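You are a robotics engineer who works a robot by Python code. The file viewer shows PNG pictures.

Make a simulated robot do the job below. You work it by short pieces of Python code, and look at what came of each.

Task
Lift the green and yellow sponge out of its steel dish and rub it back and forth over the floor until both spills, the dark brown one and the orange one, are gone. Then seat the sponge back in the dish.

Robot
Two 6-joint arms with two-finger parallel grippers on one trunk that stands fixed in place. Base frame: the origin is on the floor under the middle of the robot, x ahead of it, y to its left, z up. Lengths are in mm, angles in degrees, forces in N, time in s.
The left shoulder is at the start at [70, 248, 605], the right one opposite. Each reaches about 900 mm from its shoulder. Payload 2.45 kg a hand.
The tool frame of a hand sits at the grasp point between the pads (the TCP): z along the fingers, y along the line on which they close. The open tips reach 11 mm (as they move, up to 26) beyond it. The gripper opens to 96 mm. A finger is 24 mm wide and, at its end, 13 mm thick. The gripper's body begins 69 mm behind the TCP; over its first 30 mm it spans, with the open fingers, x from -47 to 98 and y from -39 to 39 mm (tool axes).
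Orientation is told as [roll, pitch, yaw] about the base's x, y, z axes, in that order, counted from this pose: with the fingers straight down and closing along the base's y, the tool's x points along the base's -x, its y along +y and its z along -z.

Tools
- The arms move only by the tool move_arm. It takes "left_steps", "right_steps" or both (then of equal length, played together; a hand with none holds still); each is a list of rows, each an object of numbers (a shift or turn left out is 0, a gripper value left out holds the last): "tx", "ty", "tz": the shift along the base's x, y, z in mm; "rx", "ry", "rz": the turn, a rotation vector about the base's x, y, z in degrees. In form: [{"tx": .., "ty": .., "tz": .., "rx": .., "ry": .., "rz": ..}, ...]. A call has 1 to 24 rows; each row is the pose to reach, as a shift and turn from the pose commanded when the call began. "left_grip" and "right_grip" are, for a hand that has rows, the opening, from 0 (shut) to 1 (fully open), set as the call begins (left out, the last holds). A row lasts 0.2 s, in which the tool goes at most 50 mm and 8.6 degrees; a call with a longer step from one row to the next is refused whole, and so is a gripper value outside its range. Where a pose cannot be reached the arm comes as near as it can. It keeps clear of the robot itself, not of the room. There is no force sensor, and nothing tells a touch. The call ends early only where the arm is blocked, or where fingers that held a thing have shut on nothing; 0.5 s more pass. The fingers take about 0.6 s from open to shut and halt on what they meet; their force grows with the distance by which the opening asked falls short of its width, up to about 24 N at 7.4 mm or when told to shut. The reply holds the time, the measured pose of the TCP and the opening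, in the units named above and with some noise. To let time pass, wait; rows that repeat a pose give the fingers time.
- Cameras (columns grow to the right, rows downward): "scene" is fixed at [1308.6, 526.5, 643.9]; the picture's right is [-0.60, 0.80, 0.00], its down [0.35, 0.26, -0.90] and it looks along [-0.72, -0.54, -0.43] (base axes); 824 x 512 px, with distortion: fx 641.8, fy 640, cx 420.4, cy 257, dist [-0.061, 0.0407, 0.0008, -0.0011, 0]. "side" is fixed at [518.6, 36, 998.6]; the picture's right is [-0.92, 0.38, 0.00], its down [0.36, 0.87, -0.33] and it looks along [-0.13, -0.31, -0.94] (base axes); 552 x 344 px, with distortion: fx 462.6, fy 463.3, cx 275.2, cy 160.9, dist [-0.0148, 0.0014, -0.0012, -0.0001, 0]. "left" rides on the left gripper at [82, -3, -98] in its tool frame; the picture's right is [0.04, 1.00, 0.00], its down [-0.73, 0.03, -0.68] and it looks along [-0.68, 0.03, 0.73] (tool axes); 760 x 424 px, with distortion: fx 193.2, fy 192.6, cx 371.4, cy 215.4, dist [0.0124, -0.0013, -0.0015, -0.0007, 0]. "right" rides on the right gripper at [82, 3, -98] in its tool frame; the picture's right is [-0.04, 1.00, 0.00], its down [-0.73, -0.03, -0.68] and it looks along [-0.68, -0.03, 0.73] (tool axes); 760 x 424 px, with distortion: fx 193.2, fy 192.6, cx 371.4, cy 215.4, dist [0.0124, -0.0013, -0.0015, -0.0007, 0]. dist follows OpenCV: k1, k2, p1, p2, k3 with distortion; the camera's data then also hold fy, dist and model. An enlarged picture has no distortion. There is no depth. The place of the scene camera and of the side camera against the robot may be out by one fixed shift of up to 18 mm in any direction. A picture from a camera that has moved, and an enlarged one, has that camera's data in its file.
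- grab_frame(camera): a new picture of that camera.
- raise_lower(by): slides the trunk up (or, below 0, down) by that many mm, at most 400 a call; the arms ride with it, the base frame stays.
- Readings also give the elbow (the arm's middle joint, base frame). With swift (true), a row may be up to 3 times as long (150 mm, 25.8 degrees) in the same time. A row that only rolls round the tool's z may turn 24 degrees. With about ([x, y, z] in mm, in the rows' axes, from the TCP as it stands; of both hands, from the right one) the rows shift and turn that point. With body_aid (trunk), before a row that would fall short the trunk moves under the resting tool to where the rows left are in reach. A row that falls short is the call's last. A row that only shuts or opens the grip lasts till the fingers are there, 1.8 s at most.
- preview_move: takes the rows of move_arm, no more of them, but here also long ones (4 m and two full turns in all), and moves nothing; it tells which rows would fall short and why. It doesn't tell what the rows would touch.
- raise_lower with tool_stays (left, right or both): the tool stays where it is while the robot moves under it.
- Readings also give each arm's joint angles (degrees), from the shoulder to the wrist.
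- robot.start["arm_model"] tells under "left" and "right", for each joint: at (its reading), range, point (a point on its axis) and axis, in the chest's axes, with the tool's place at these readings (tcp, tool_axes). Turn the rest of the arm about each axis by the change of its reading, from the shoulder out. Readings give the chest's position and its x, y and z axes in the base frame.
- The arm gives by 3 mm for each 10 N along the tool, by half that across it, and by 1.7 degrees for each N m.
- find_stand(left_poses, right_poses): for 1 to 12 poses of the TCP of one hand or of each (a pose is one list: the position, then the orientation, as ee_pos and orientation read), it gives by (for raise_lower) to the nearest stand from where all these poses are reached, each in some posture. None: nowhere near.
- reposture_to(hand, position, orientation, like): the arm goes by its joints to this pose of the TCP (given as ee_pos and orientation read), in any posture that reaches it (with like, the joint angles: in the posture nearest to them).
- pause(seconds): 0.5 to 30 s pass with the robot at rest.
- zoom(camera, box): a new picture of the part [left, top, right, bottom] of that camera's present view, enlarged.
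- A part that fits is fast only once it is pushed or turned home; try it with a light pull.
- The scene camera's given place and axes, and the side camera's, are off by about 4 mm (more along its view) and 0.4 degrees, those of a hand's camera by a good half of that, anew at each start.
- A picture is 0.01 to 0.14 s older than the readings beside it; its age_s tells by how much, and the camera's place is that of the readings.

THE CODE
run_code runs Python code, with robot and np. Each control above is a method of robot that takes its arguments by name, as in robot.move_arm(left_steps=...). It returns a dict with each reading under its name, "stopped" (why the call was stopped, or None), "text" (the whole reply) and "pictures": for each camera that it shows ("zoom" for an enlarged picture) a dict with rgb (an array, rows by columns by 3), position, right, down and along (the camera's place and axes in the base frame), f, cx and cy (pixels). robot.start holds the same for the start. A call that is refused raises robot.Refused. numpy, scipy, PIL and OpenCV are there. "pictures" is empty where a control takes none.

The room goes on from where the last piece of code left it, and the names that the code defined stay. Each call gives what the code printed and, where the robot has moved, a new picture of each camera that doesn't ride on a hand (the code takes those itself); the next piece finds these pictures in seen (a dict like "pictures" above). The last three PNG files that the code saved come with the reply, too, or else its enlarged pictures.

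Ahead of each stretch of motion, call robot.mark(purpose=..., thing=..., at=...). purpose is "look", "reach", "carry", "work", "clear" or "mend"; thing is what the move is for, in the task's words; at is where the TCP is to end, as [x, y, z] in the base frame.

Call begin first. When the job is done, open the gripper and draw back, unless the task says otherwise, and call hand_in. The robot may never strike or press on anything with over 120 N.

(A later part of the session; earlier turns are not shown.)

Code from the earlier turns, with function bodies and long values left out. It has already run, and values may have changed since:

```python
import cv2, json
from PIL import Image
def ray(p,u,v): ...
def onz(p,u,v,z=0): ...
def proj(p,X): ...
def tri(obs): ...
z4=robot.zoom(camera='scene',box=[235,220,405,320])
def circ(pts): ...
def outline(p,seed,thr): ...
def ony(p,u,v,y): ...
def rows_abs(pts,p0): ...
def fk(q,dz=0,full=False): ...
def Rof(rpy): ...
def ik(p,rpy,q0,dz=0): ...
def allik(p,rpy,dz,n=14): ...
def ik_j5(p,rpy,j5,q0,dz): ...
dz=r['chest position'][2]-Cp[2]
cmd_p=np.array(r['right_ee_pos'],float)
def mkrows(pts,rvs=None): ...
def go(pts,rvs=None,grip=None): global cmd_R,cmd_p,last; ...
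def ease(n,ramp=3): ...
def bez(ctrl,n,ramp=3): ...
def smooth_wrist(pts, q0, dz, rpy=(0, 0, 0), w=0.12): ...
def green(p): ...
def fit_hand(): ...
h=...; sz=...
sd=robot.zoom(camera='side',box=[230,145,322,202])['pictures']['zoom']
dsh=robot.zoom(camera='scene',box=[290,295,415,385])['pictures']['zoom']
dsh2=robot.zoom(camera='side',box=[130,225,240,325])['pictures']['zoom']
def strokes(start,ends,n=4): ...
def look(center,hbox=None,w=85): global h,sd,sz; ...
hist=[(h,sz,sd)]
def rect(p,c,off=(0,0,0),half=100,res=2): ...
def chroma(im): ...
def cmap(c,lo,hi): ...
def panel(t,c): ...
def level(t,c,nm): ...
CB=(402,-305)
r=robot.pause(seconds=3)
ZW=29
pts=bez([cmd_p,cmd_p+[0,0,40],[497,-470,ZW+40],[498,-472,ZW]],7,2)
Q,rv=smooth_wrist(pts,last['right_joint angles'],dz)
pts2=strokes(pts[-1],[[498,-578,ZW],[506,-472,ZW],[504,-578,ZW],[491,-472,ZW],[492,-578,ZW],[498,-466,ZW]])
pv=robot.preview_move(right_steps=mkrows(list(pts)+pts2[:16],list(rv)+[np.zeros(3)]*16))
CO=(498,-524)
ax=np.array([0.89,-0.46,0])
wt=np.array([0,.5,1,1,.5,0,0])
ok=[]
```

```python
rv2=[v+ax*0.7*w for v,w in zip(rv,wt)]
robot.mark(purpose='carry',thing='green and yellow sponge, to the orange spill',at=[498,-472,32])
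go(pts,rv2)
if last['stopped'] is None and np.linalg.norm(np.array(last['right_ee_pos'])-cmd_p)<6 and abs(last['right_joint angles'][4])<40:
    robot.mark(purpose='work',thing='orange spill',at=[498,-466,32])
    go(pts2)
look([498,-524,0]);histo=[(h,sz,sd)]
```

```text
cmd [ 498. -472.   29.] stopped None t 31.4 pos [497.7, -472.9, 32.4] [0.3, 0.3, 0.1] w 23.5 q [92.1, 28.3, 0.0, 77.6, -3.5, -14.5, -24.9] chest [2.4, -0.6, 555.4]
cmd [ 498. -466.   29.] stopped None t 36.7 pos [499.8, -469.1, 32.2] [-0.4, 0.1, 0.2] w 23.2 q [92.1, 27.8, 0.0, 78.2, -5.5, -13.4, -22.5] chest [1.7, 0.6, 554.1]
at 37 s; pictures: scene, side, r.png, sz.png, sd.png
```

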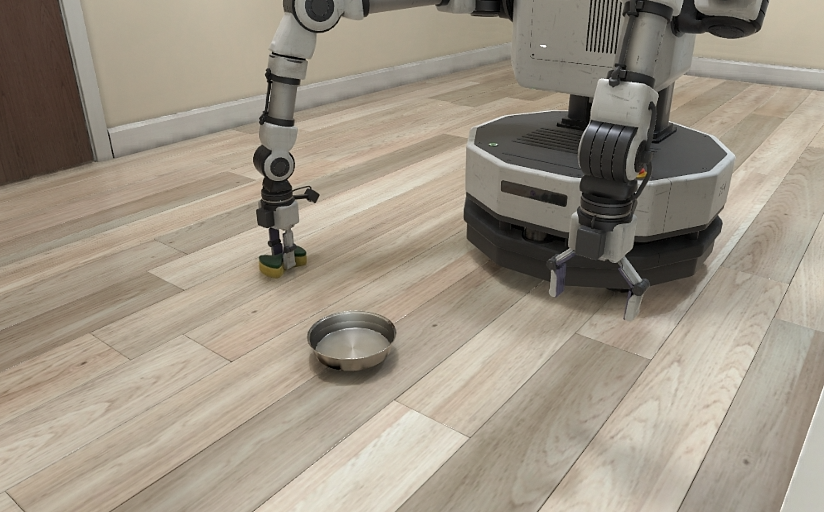

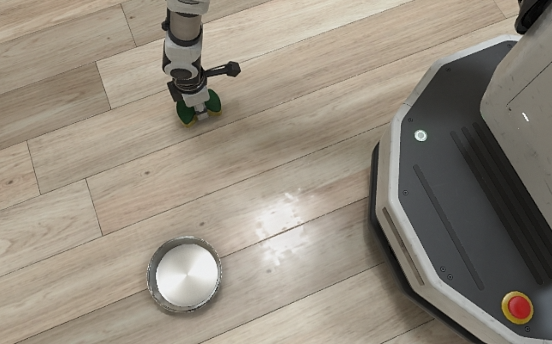

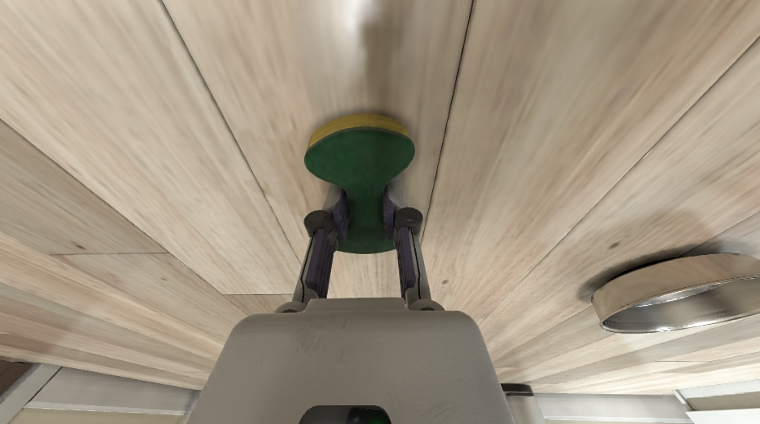

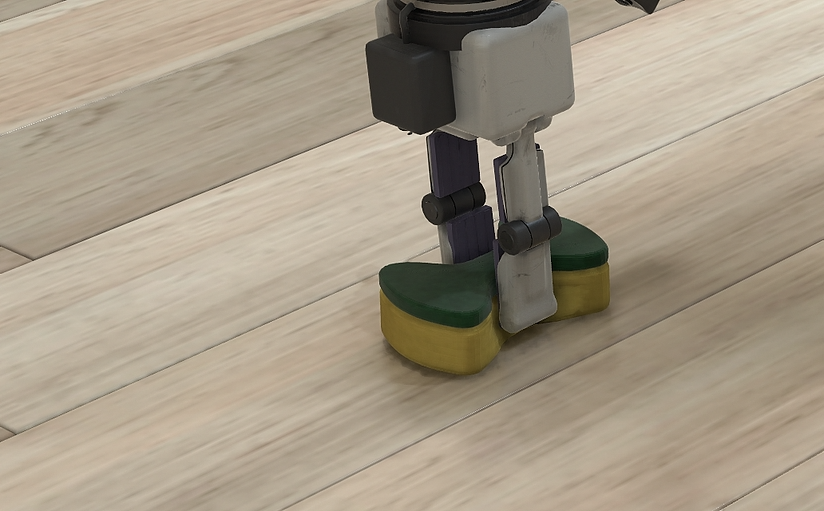

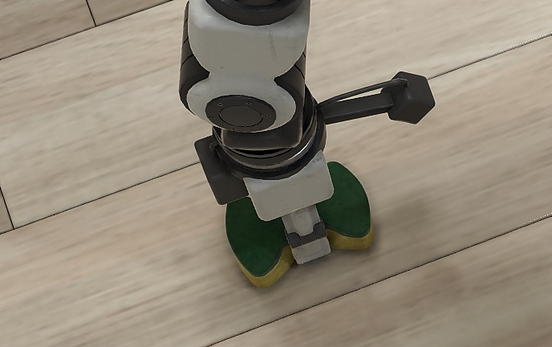

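```python
hzo=robot.zoom(camera='right',box=[170,80,450,260])['pictures']['zoom']
po=panel((hzo,sz,sd),CO)
look([402,-305,0]);hist.append((h,sz,sd))
Image.fromarray(np.vstack([sz['rgb'],cv2.resize(sd['rgb'],(824,518))])).save('sz.png')
Image.fromarray(hzo['rgb']).save('rz.png')
Image.fromarray(np.vstack([po,panel(hist[-1],CB)])).save('pan.png')
```

```text
at 37 s; pictures: sz.png, rz.png, pan.png
```

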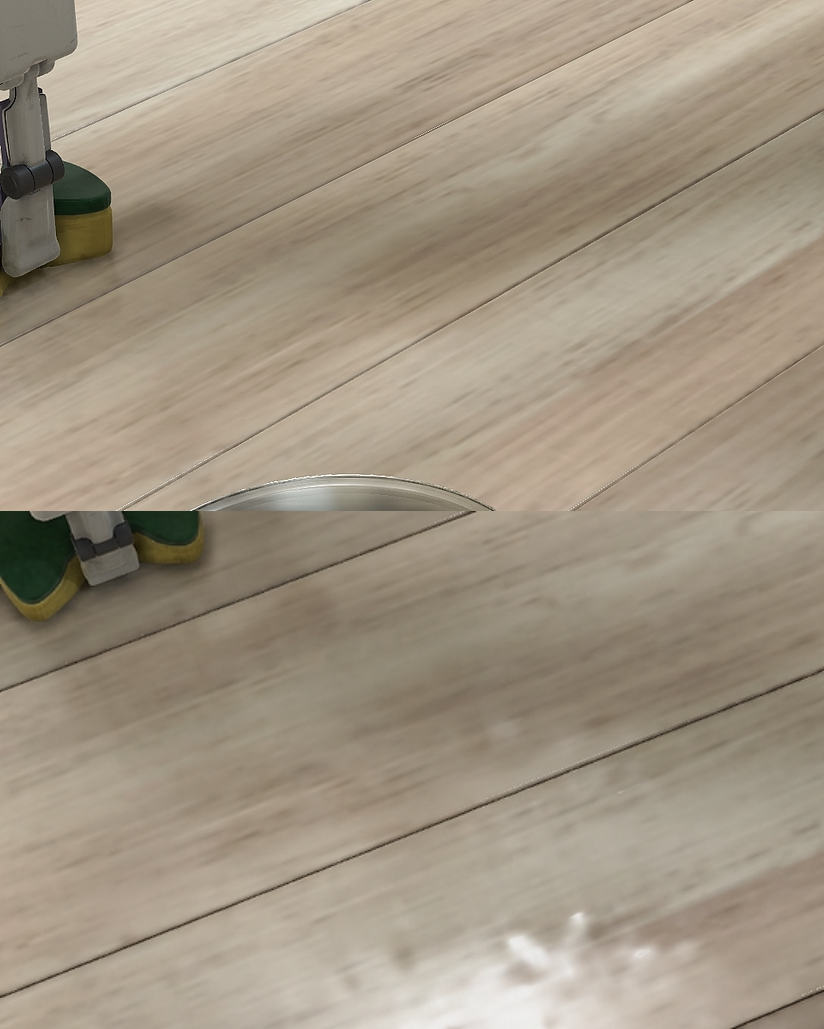

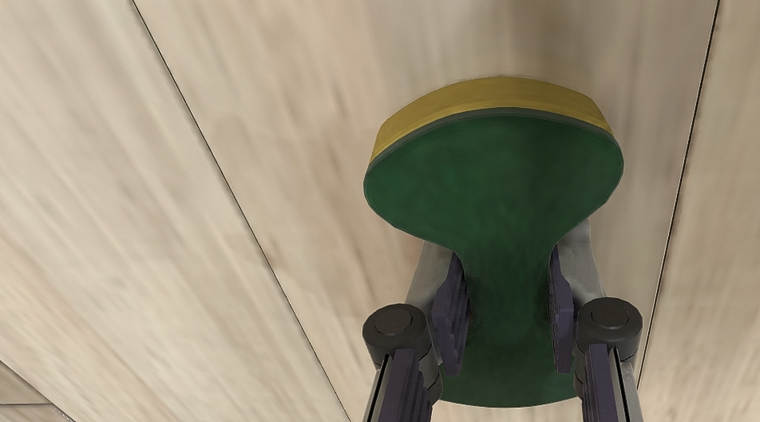

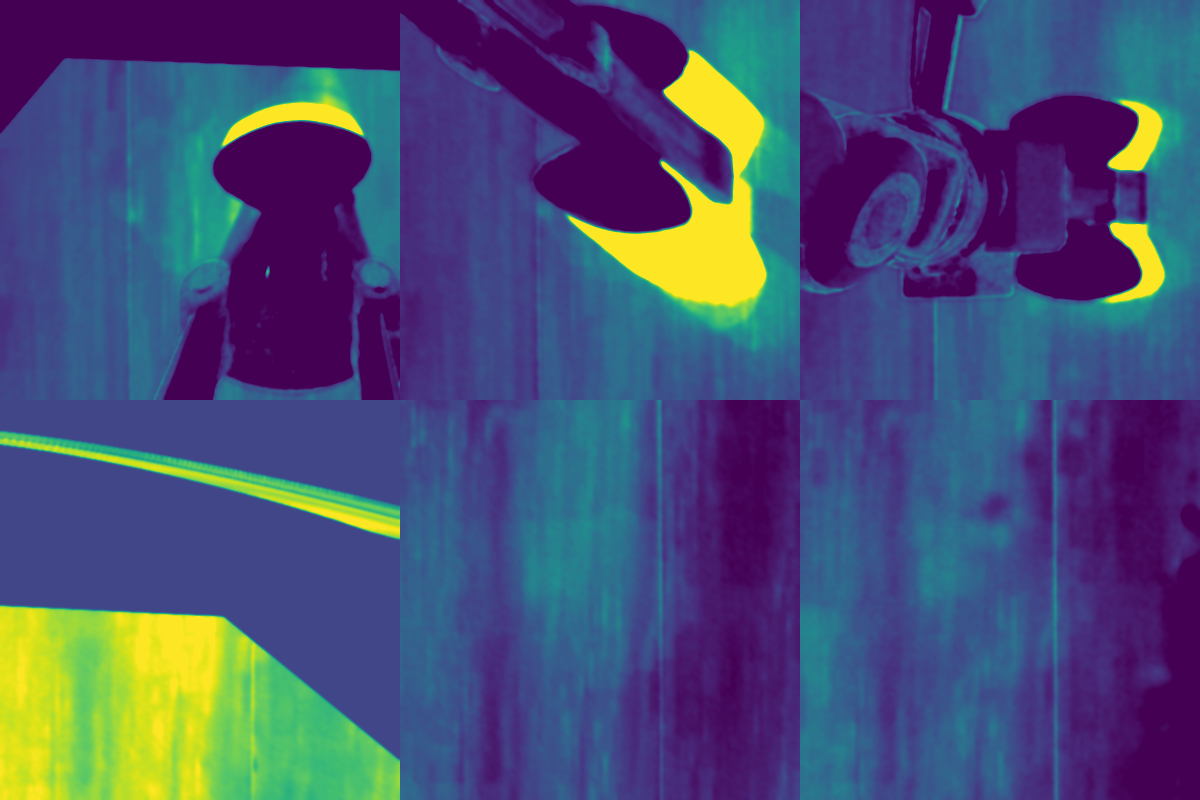

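```python
print('dish floor centre',tri([(dsh,415,299),(dsh2,283,172)]))
end=np.array([649.5,-131,42.5])
pts=bez([cmd_p,cmd_p+[5,5,65],[580,-300,115],end+[0,0,85],end+[2,5,100],end+[0,0,65],end],15,4)
q=last['right_joint angles']
for p in pts:
    q,e=ik(p,[0,0,0],q,dz);print(p,round(float(np.linalg.norm((p-end)[:2])),1),q)
pv=robot.preview_move(right_steps=mkrows(pts));print(pv['text'])
rr=np.linalg.norm((pts-end)[:,:2],axis=1)
clear=all(p[2]>88 for p,r_ in zip(pts,rr) if 6<r_<140);print(clear)
if pv['text'].startswith('every row') and clear:
    robot.mark(purpose='carry',thing='green and yellow sponge, back into the steel dish',at=[649.5,-131,44])
    go(pts)
    look([498,-524,0]);histo.append((h,sz,sd))
    Image.fromarray(np.vstack([sz['rgb'],cv2.resize(panel(histo[-1],CO)[:,400:],(824,412))])).save('pan.png')
    Image.fromarray(h['rgb']).save('r.png')
    s2=robot.zoom(camera='scene',box=[290,285,420,380])['pictures']['zoom'];Image.fromarray(s2['rgb']).save('s2.png')
```

```text
dish floor centre (array([ 648.4, -120.4,   29.8]), [1.0223152351064329, 1.0223152351064044])
[ 498.7 -465.    35. ] 366.4 [ 92.1  27.4   0.   78.1  -4.  -13.8 -23.5]
[ 502.8 -457.5   48.9] 358.0 [ 94.4  27.    0.   80.2  -8.4 -13.9 -18.8]
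[ 512.2 -438.5   64.7] 336.8 [ 96.9  25.1   0.   82.4 -12.1 -14.2 -13.2]
[ 526.7 -408.1   79.3] 303.1 [ 98.9  21.2   0.   83.9 -12.7 -14.8  -8.7]
[ 543.2 -372.5   90.9] 263.8 [100.2  16.4   0.   84.1 -10.4 -15.9  -6.1]
[ 559.8 -336.2   99.9] 224.0 [100.8  11.4   0.   83.1  -7.  -17.6  -4.5]
[ 576.3 -299.5  107.3] 183.7 [101.    6.4   0.   81.1  -3.6 -19.8  -2.9]
[ 592.7 -262.5  113.4] 143.3 [100.8   1.7   0.   78.1  -0.8 -22.7  -0.9]
[ 609.  -225.3  118.3] 102.7 [100.1  -2.7   0.   74.    1.1 -26.1   1.7]
[ 625.2 -187.9  121.3] 61.9 [ 98.7  -6.7   0.   68.6   2.  -30.1   4.9]
[ 641.2 -150.6  118.4] 21.2 [ 95.9 -10.2   0.   61.    1.8 -34.9   8.7]
[ 649.4 -131.3   91.6] 0.3 [ 90.  -11.5   0.   52.    0.  -38.   11.4]
[ 649.6 -130.8   65. ] 0.2 [ 85.2 -11.1   0.   46.3  -1.4 -39.   12.2]
[ 649.5 -131.    48.6] 0.0 [ 82.  -10.8   0.   42.2  -2.3 -40.   12.5]
[ 649.5 -131.    42.5] 0.0 [ 80.8 -10.7   0.   40.4  -2.6 -40.5  12.6]
every row is in reach
True
cmd [ 649.5 -131.    42.5] stopped None t 40.1 pos [649.3, -128.8, 45.6] [0.0, 0.0, 0.0] w 23.6 q [82.3, -11.0, 0.0, 42.9, -2.4, -39.4, 12.8] chest [1.6, 0.9, 555.0]
at 40 s; pictures: scene, side, pan.png, r.png, s2.png
```

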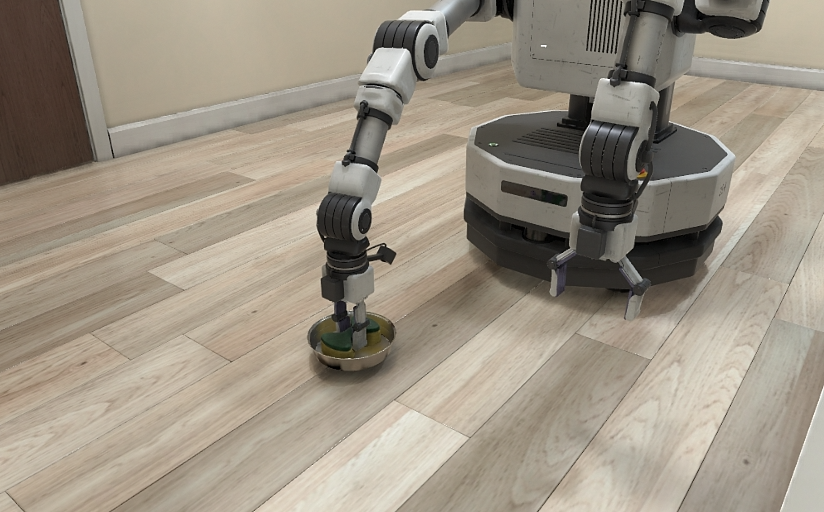

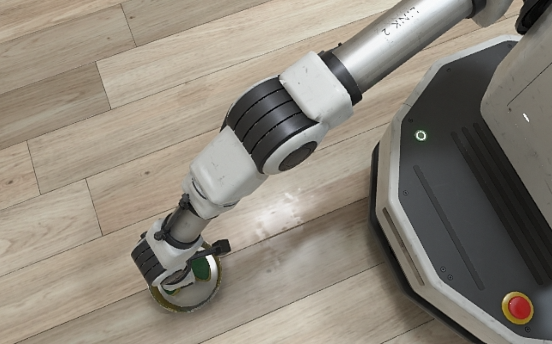

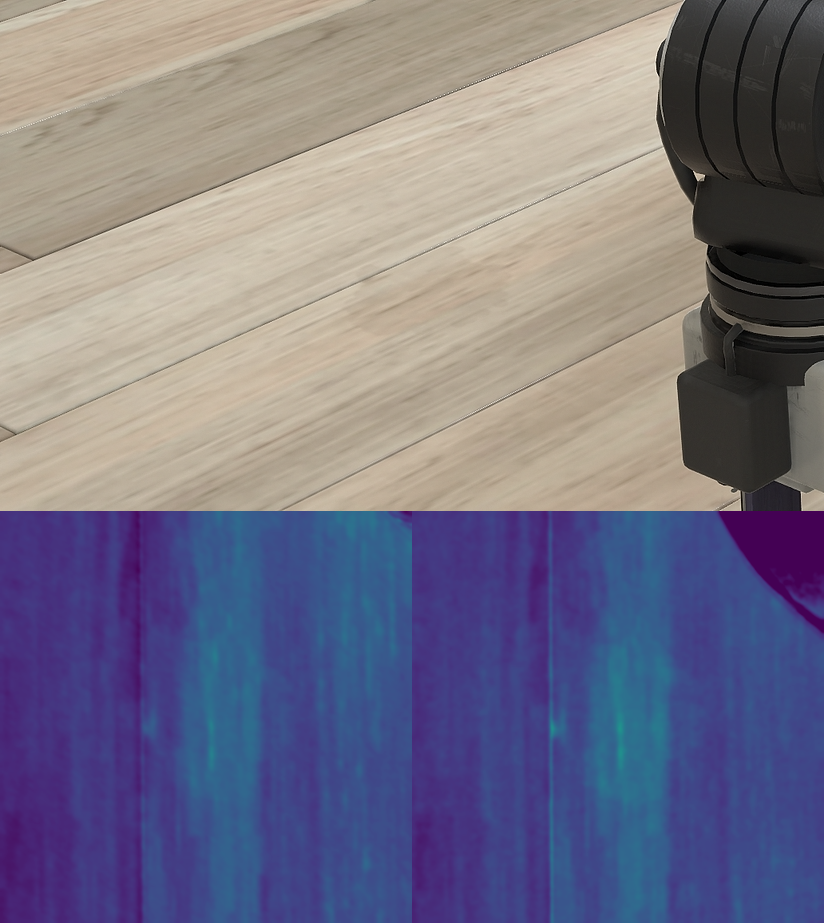

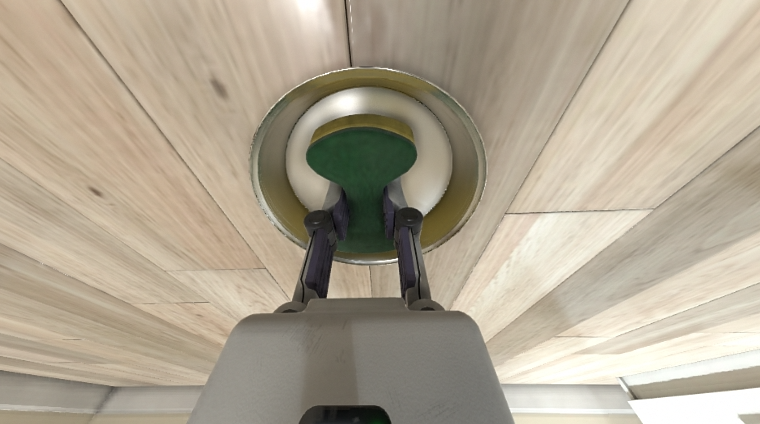

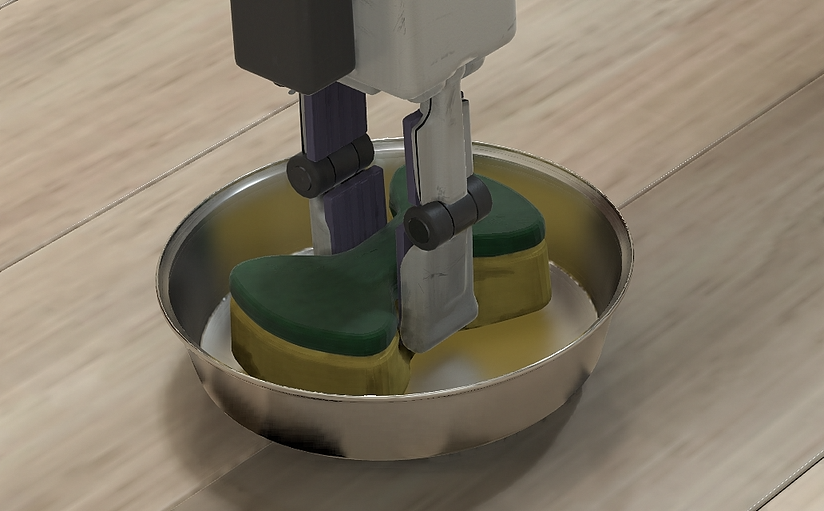

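```python
robot.mark(purpose='clear',thing='green and yellow sponge',at=[635,-131,180])
go([cmd_p],grip=0.85)
go(bez([cmd_p,cmd_p+[0,0,90],[635,-131,178]],6,2))
s2=robot.zoom(camera='scene',box=[290,295,415,385])['pictures']['zoom'];Image.fromarray(s2['rgb']).save('s2.png')
s3=robot.zoom(camera='scene',box=[235,220,405,320])['pictures']['zoom'];Image.fromarray(s3['rgb']).save('s3.png')
h=robot.grab_frame(camera='right')['pictures']['right'];Image.fromarray(h['rgb']).save('r.png')
```

```text
cmd [ 649.5 -131.    42.5] stopped None t 41.0 pos [648.6, -128.8, 42.4] [-0.1, 0.1, -0.1] w 81.7 q [81.8, -10.9, 0.0, 42.4, -2.5, -39.5, 12.9] chest [1.7, 0.1, 554.7]
cmd [ 635. -131.  178.] stopped None t 42.6 pos [635.7, -131.6, 177.7] [-0.1, 0.0, 0.0] w 81.7 q [105.6, -13.2, 0.0, 69.9, 5.9, -35.2, 8.0] chest [1.6, 0.2, 554.7]
at 43 s; pictures: scene, side, s2.png, s3.png, r.png
```

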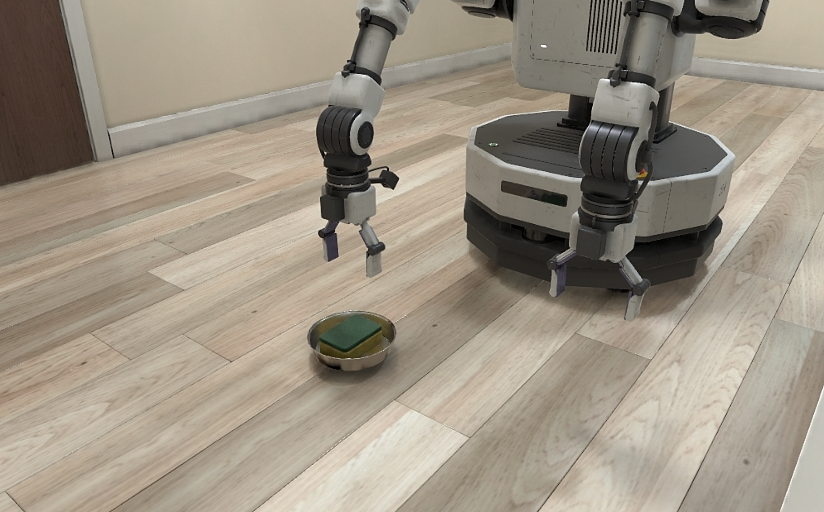

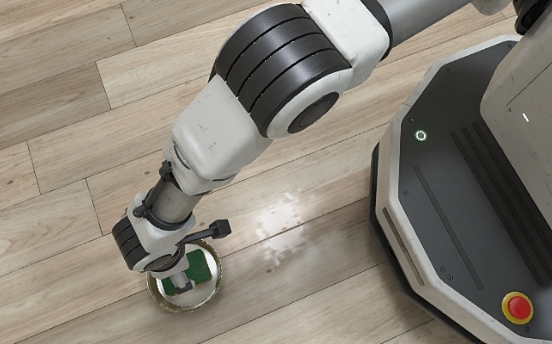

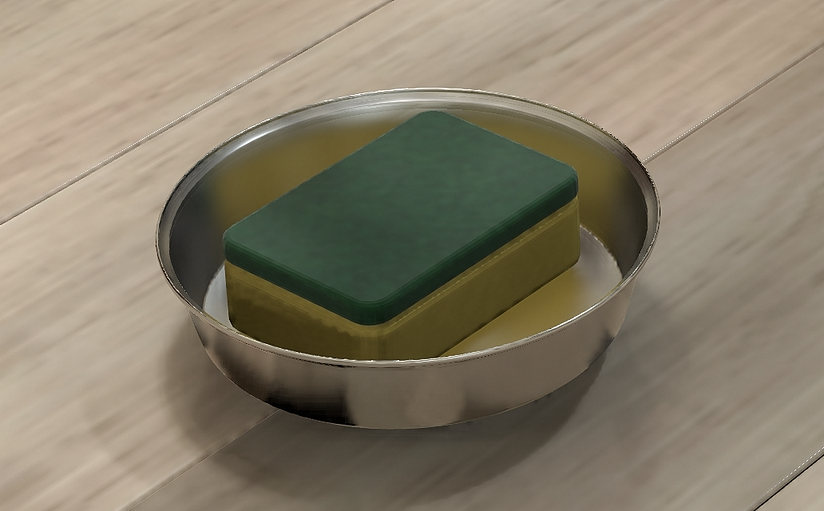

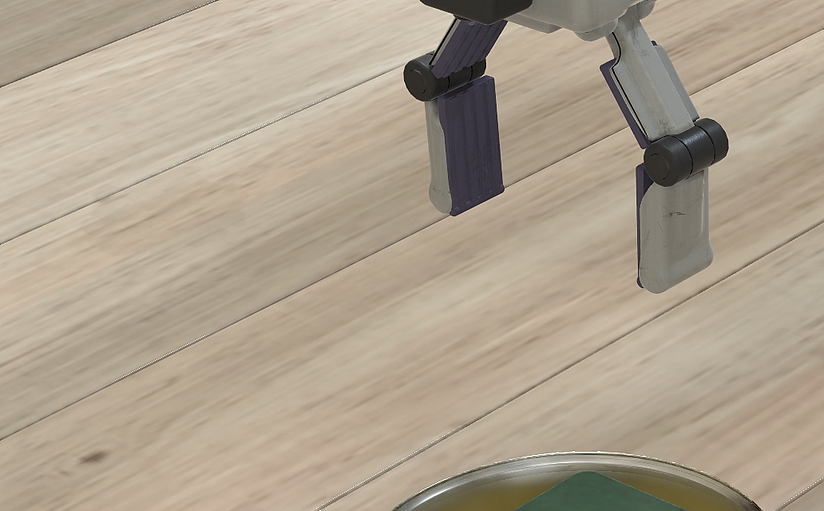

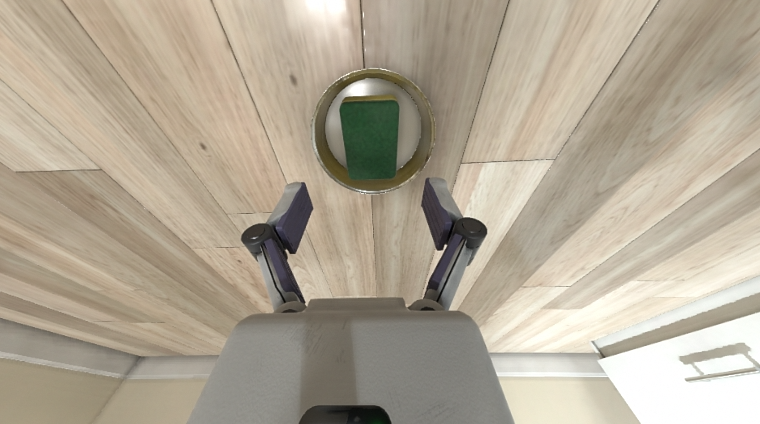

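```python
robot.pause(seconds=15)
s4=robot.zoom(camera='scene',box=[235,220,405,320])['pictures']['zoom'];Image.fromarray(s4['rgb']).save('s3.png')
def enh(p):
    im=p['rgb'][130:330,20:330].astype(np.float32);im=cv2.GaussianBlur(im,(0,0),1)
    return cv2.resize(np.clip((im-np.median(im,axis=(0,1)))*4+128,0,255).astype(np.uint8),None,fx=1.4,fy=1.4)
Image.fromarray(np.hstack([enh(z4['pictures']['zoom']),enh(s3),enh(s4)])).save('enh.png')
```

```text
at 58 s; pictures: scene, side, s3.png, enh.png
```

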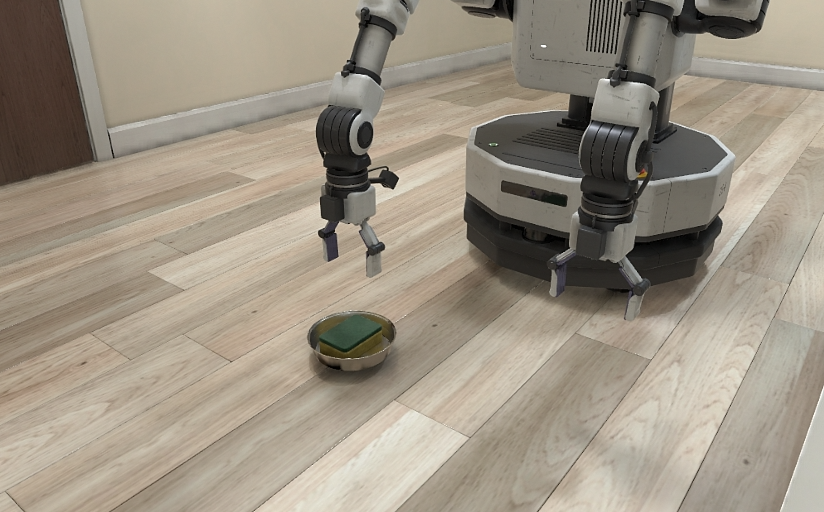

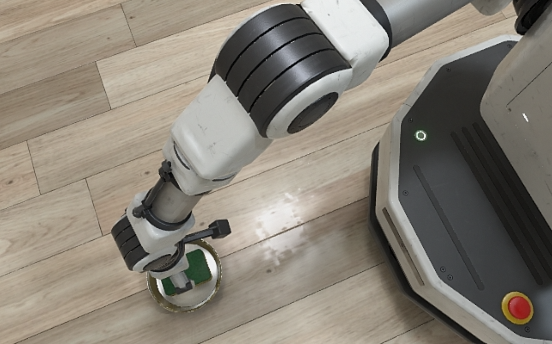

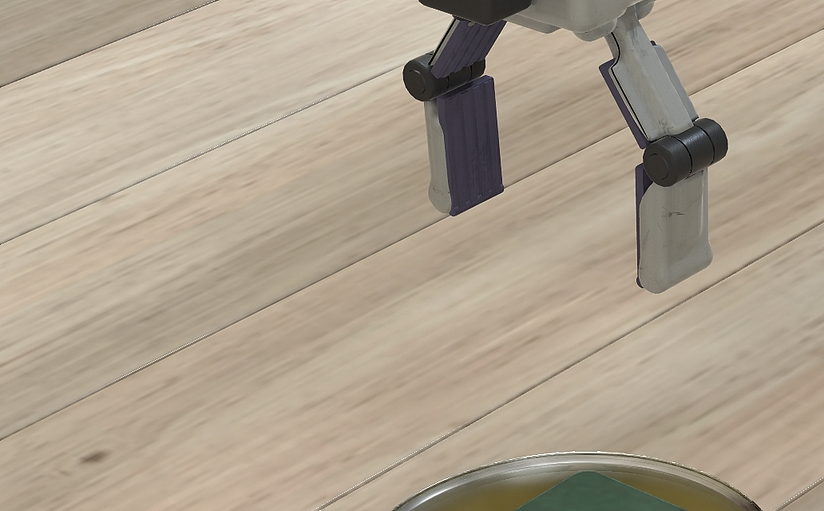

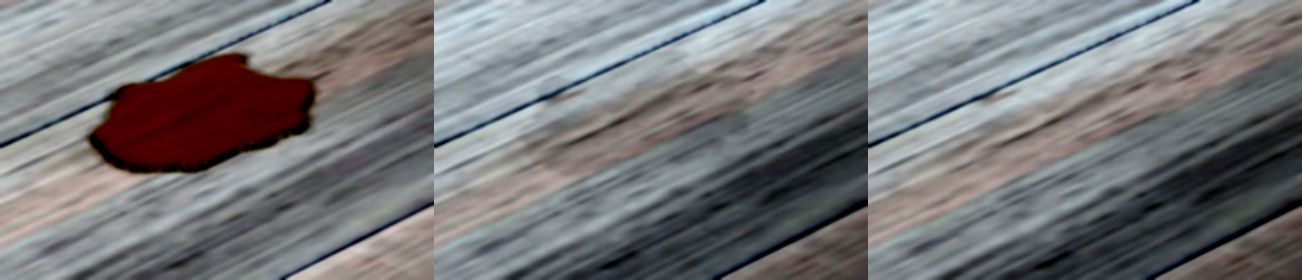

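Request:
hand_in()

```text
Handed in.
```

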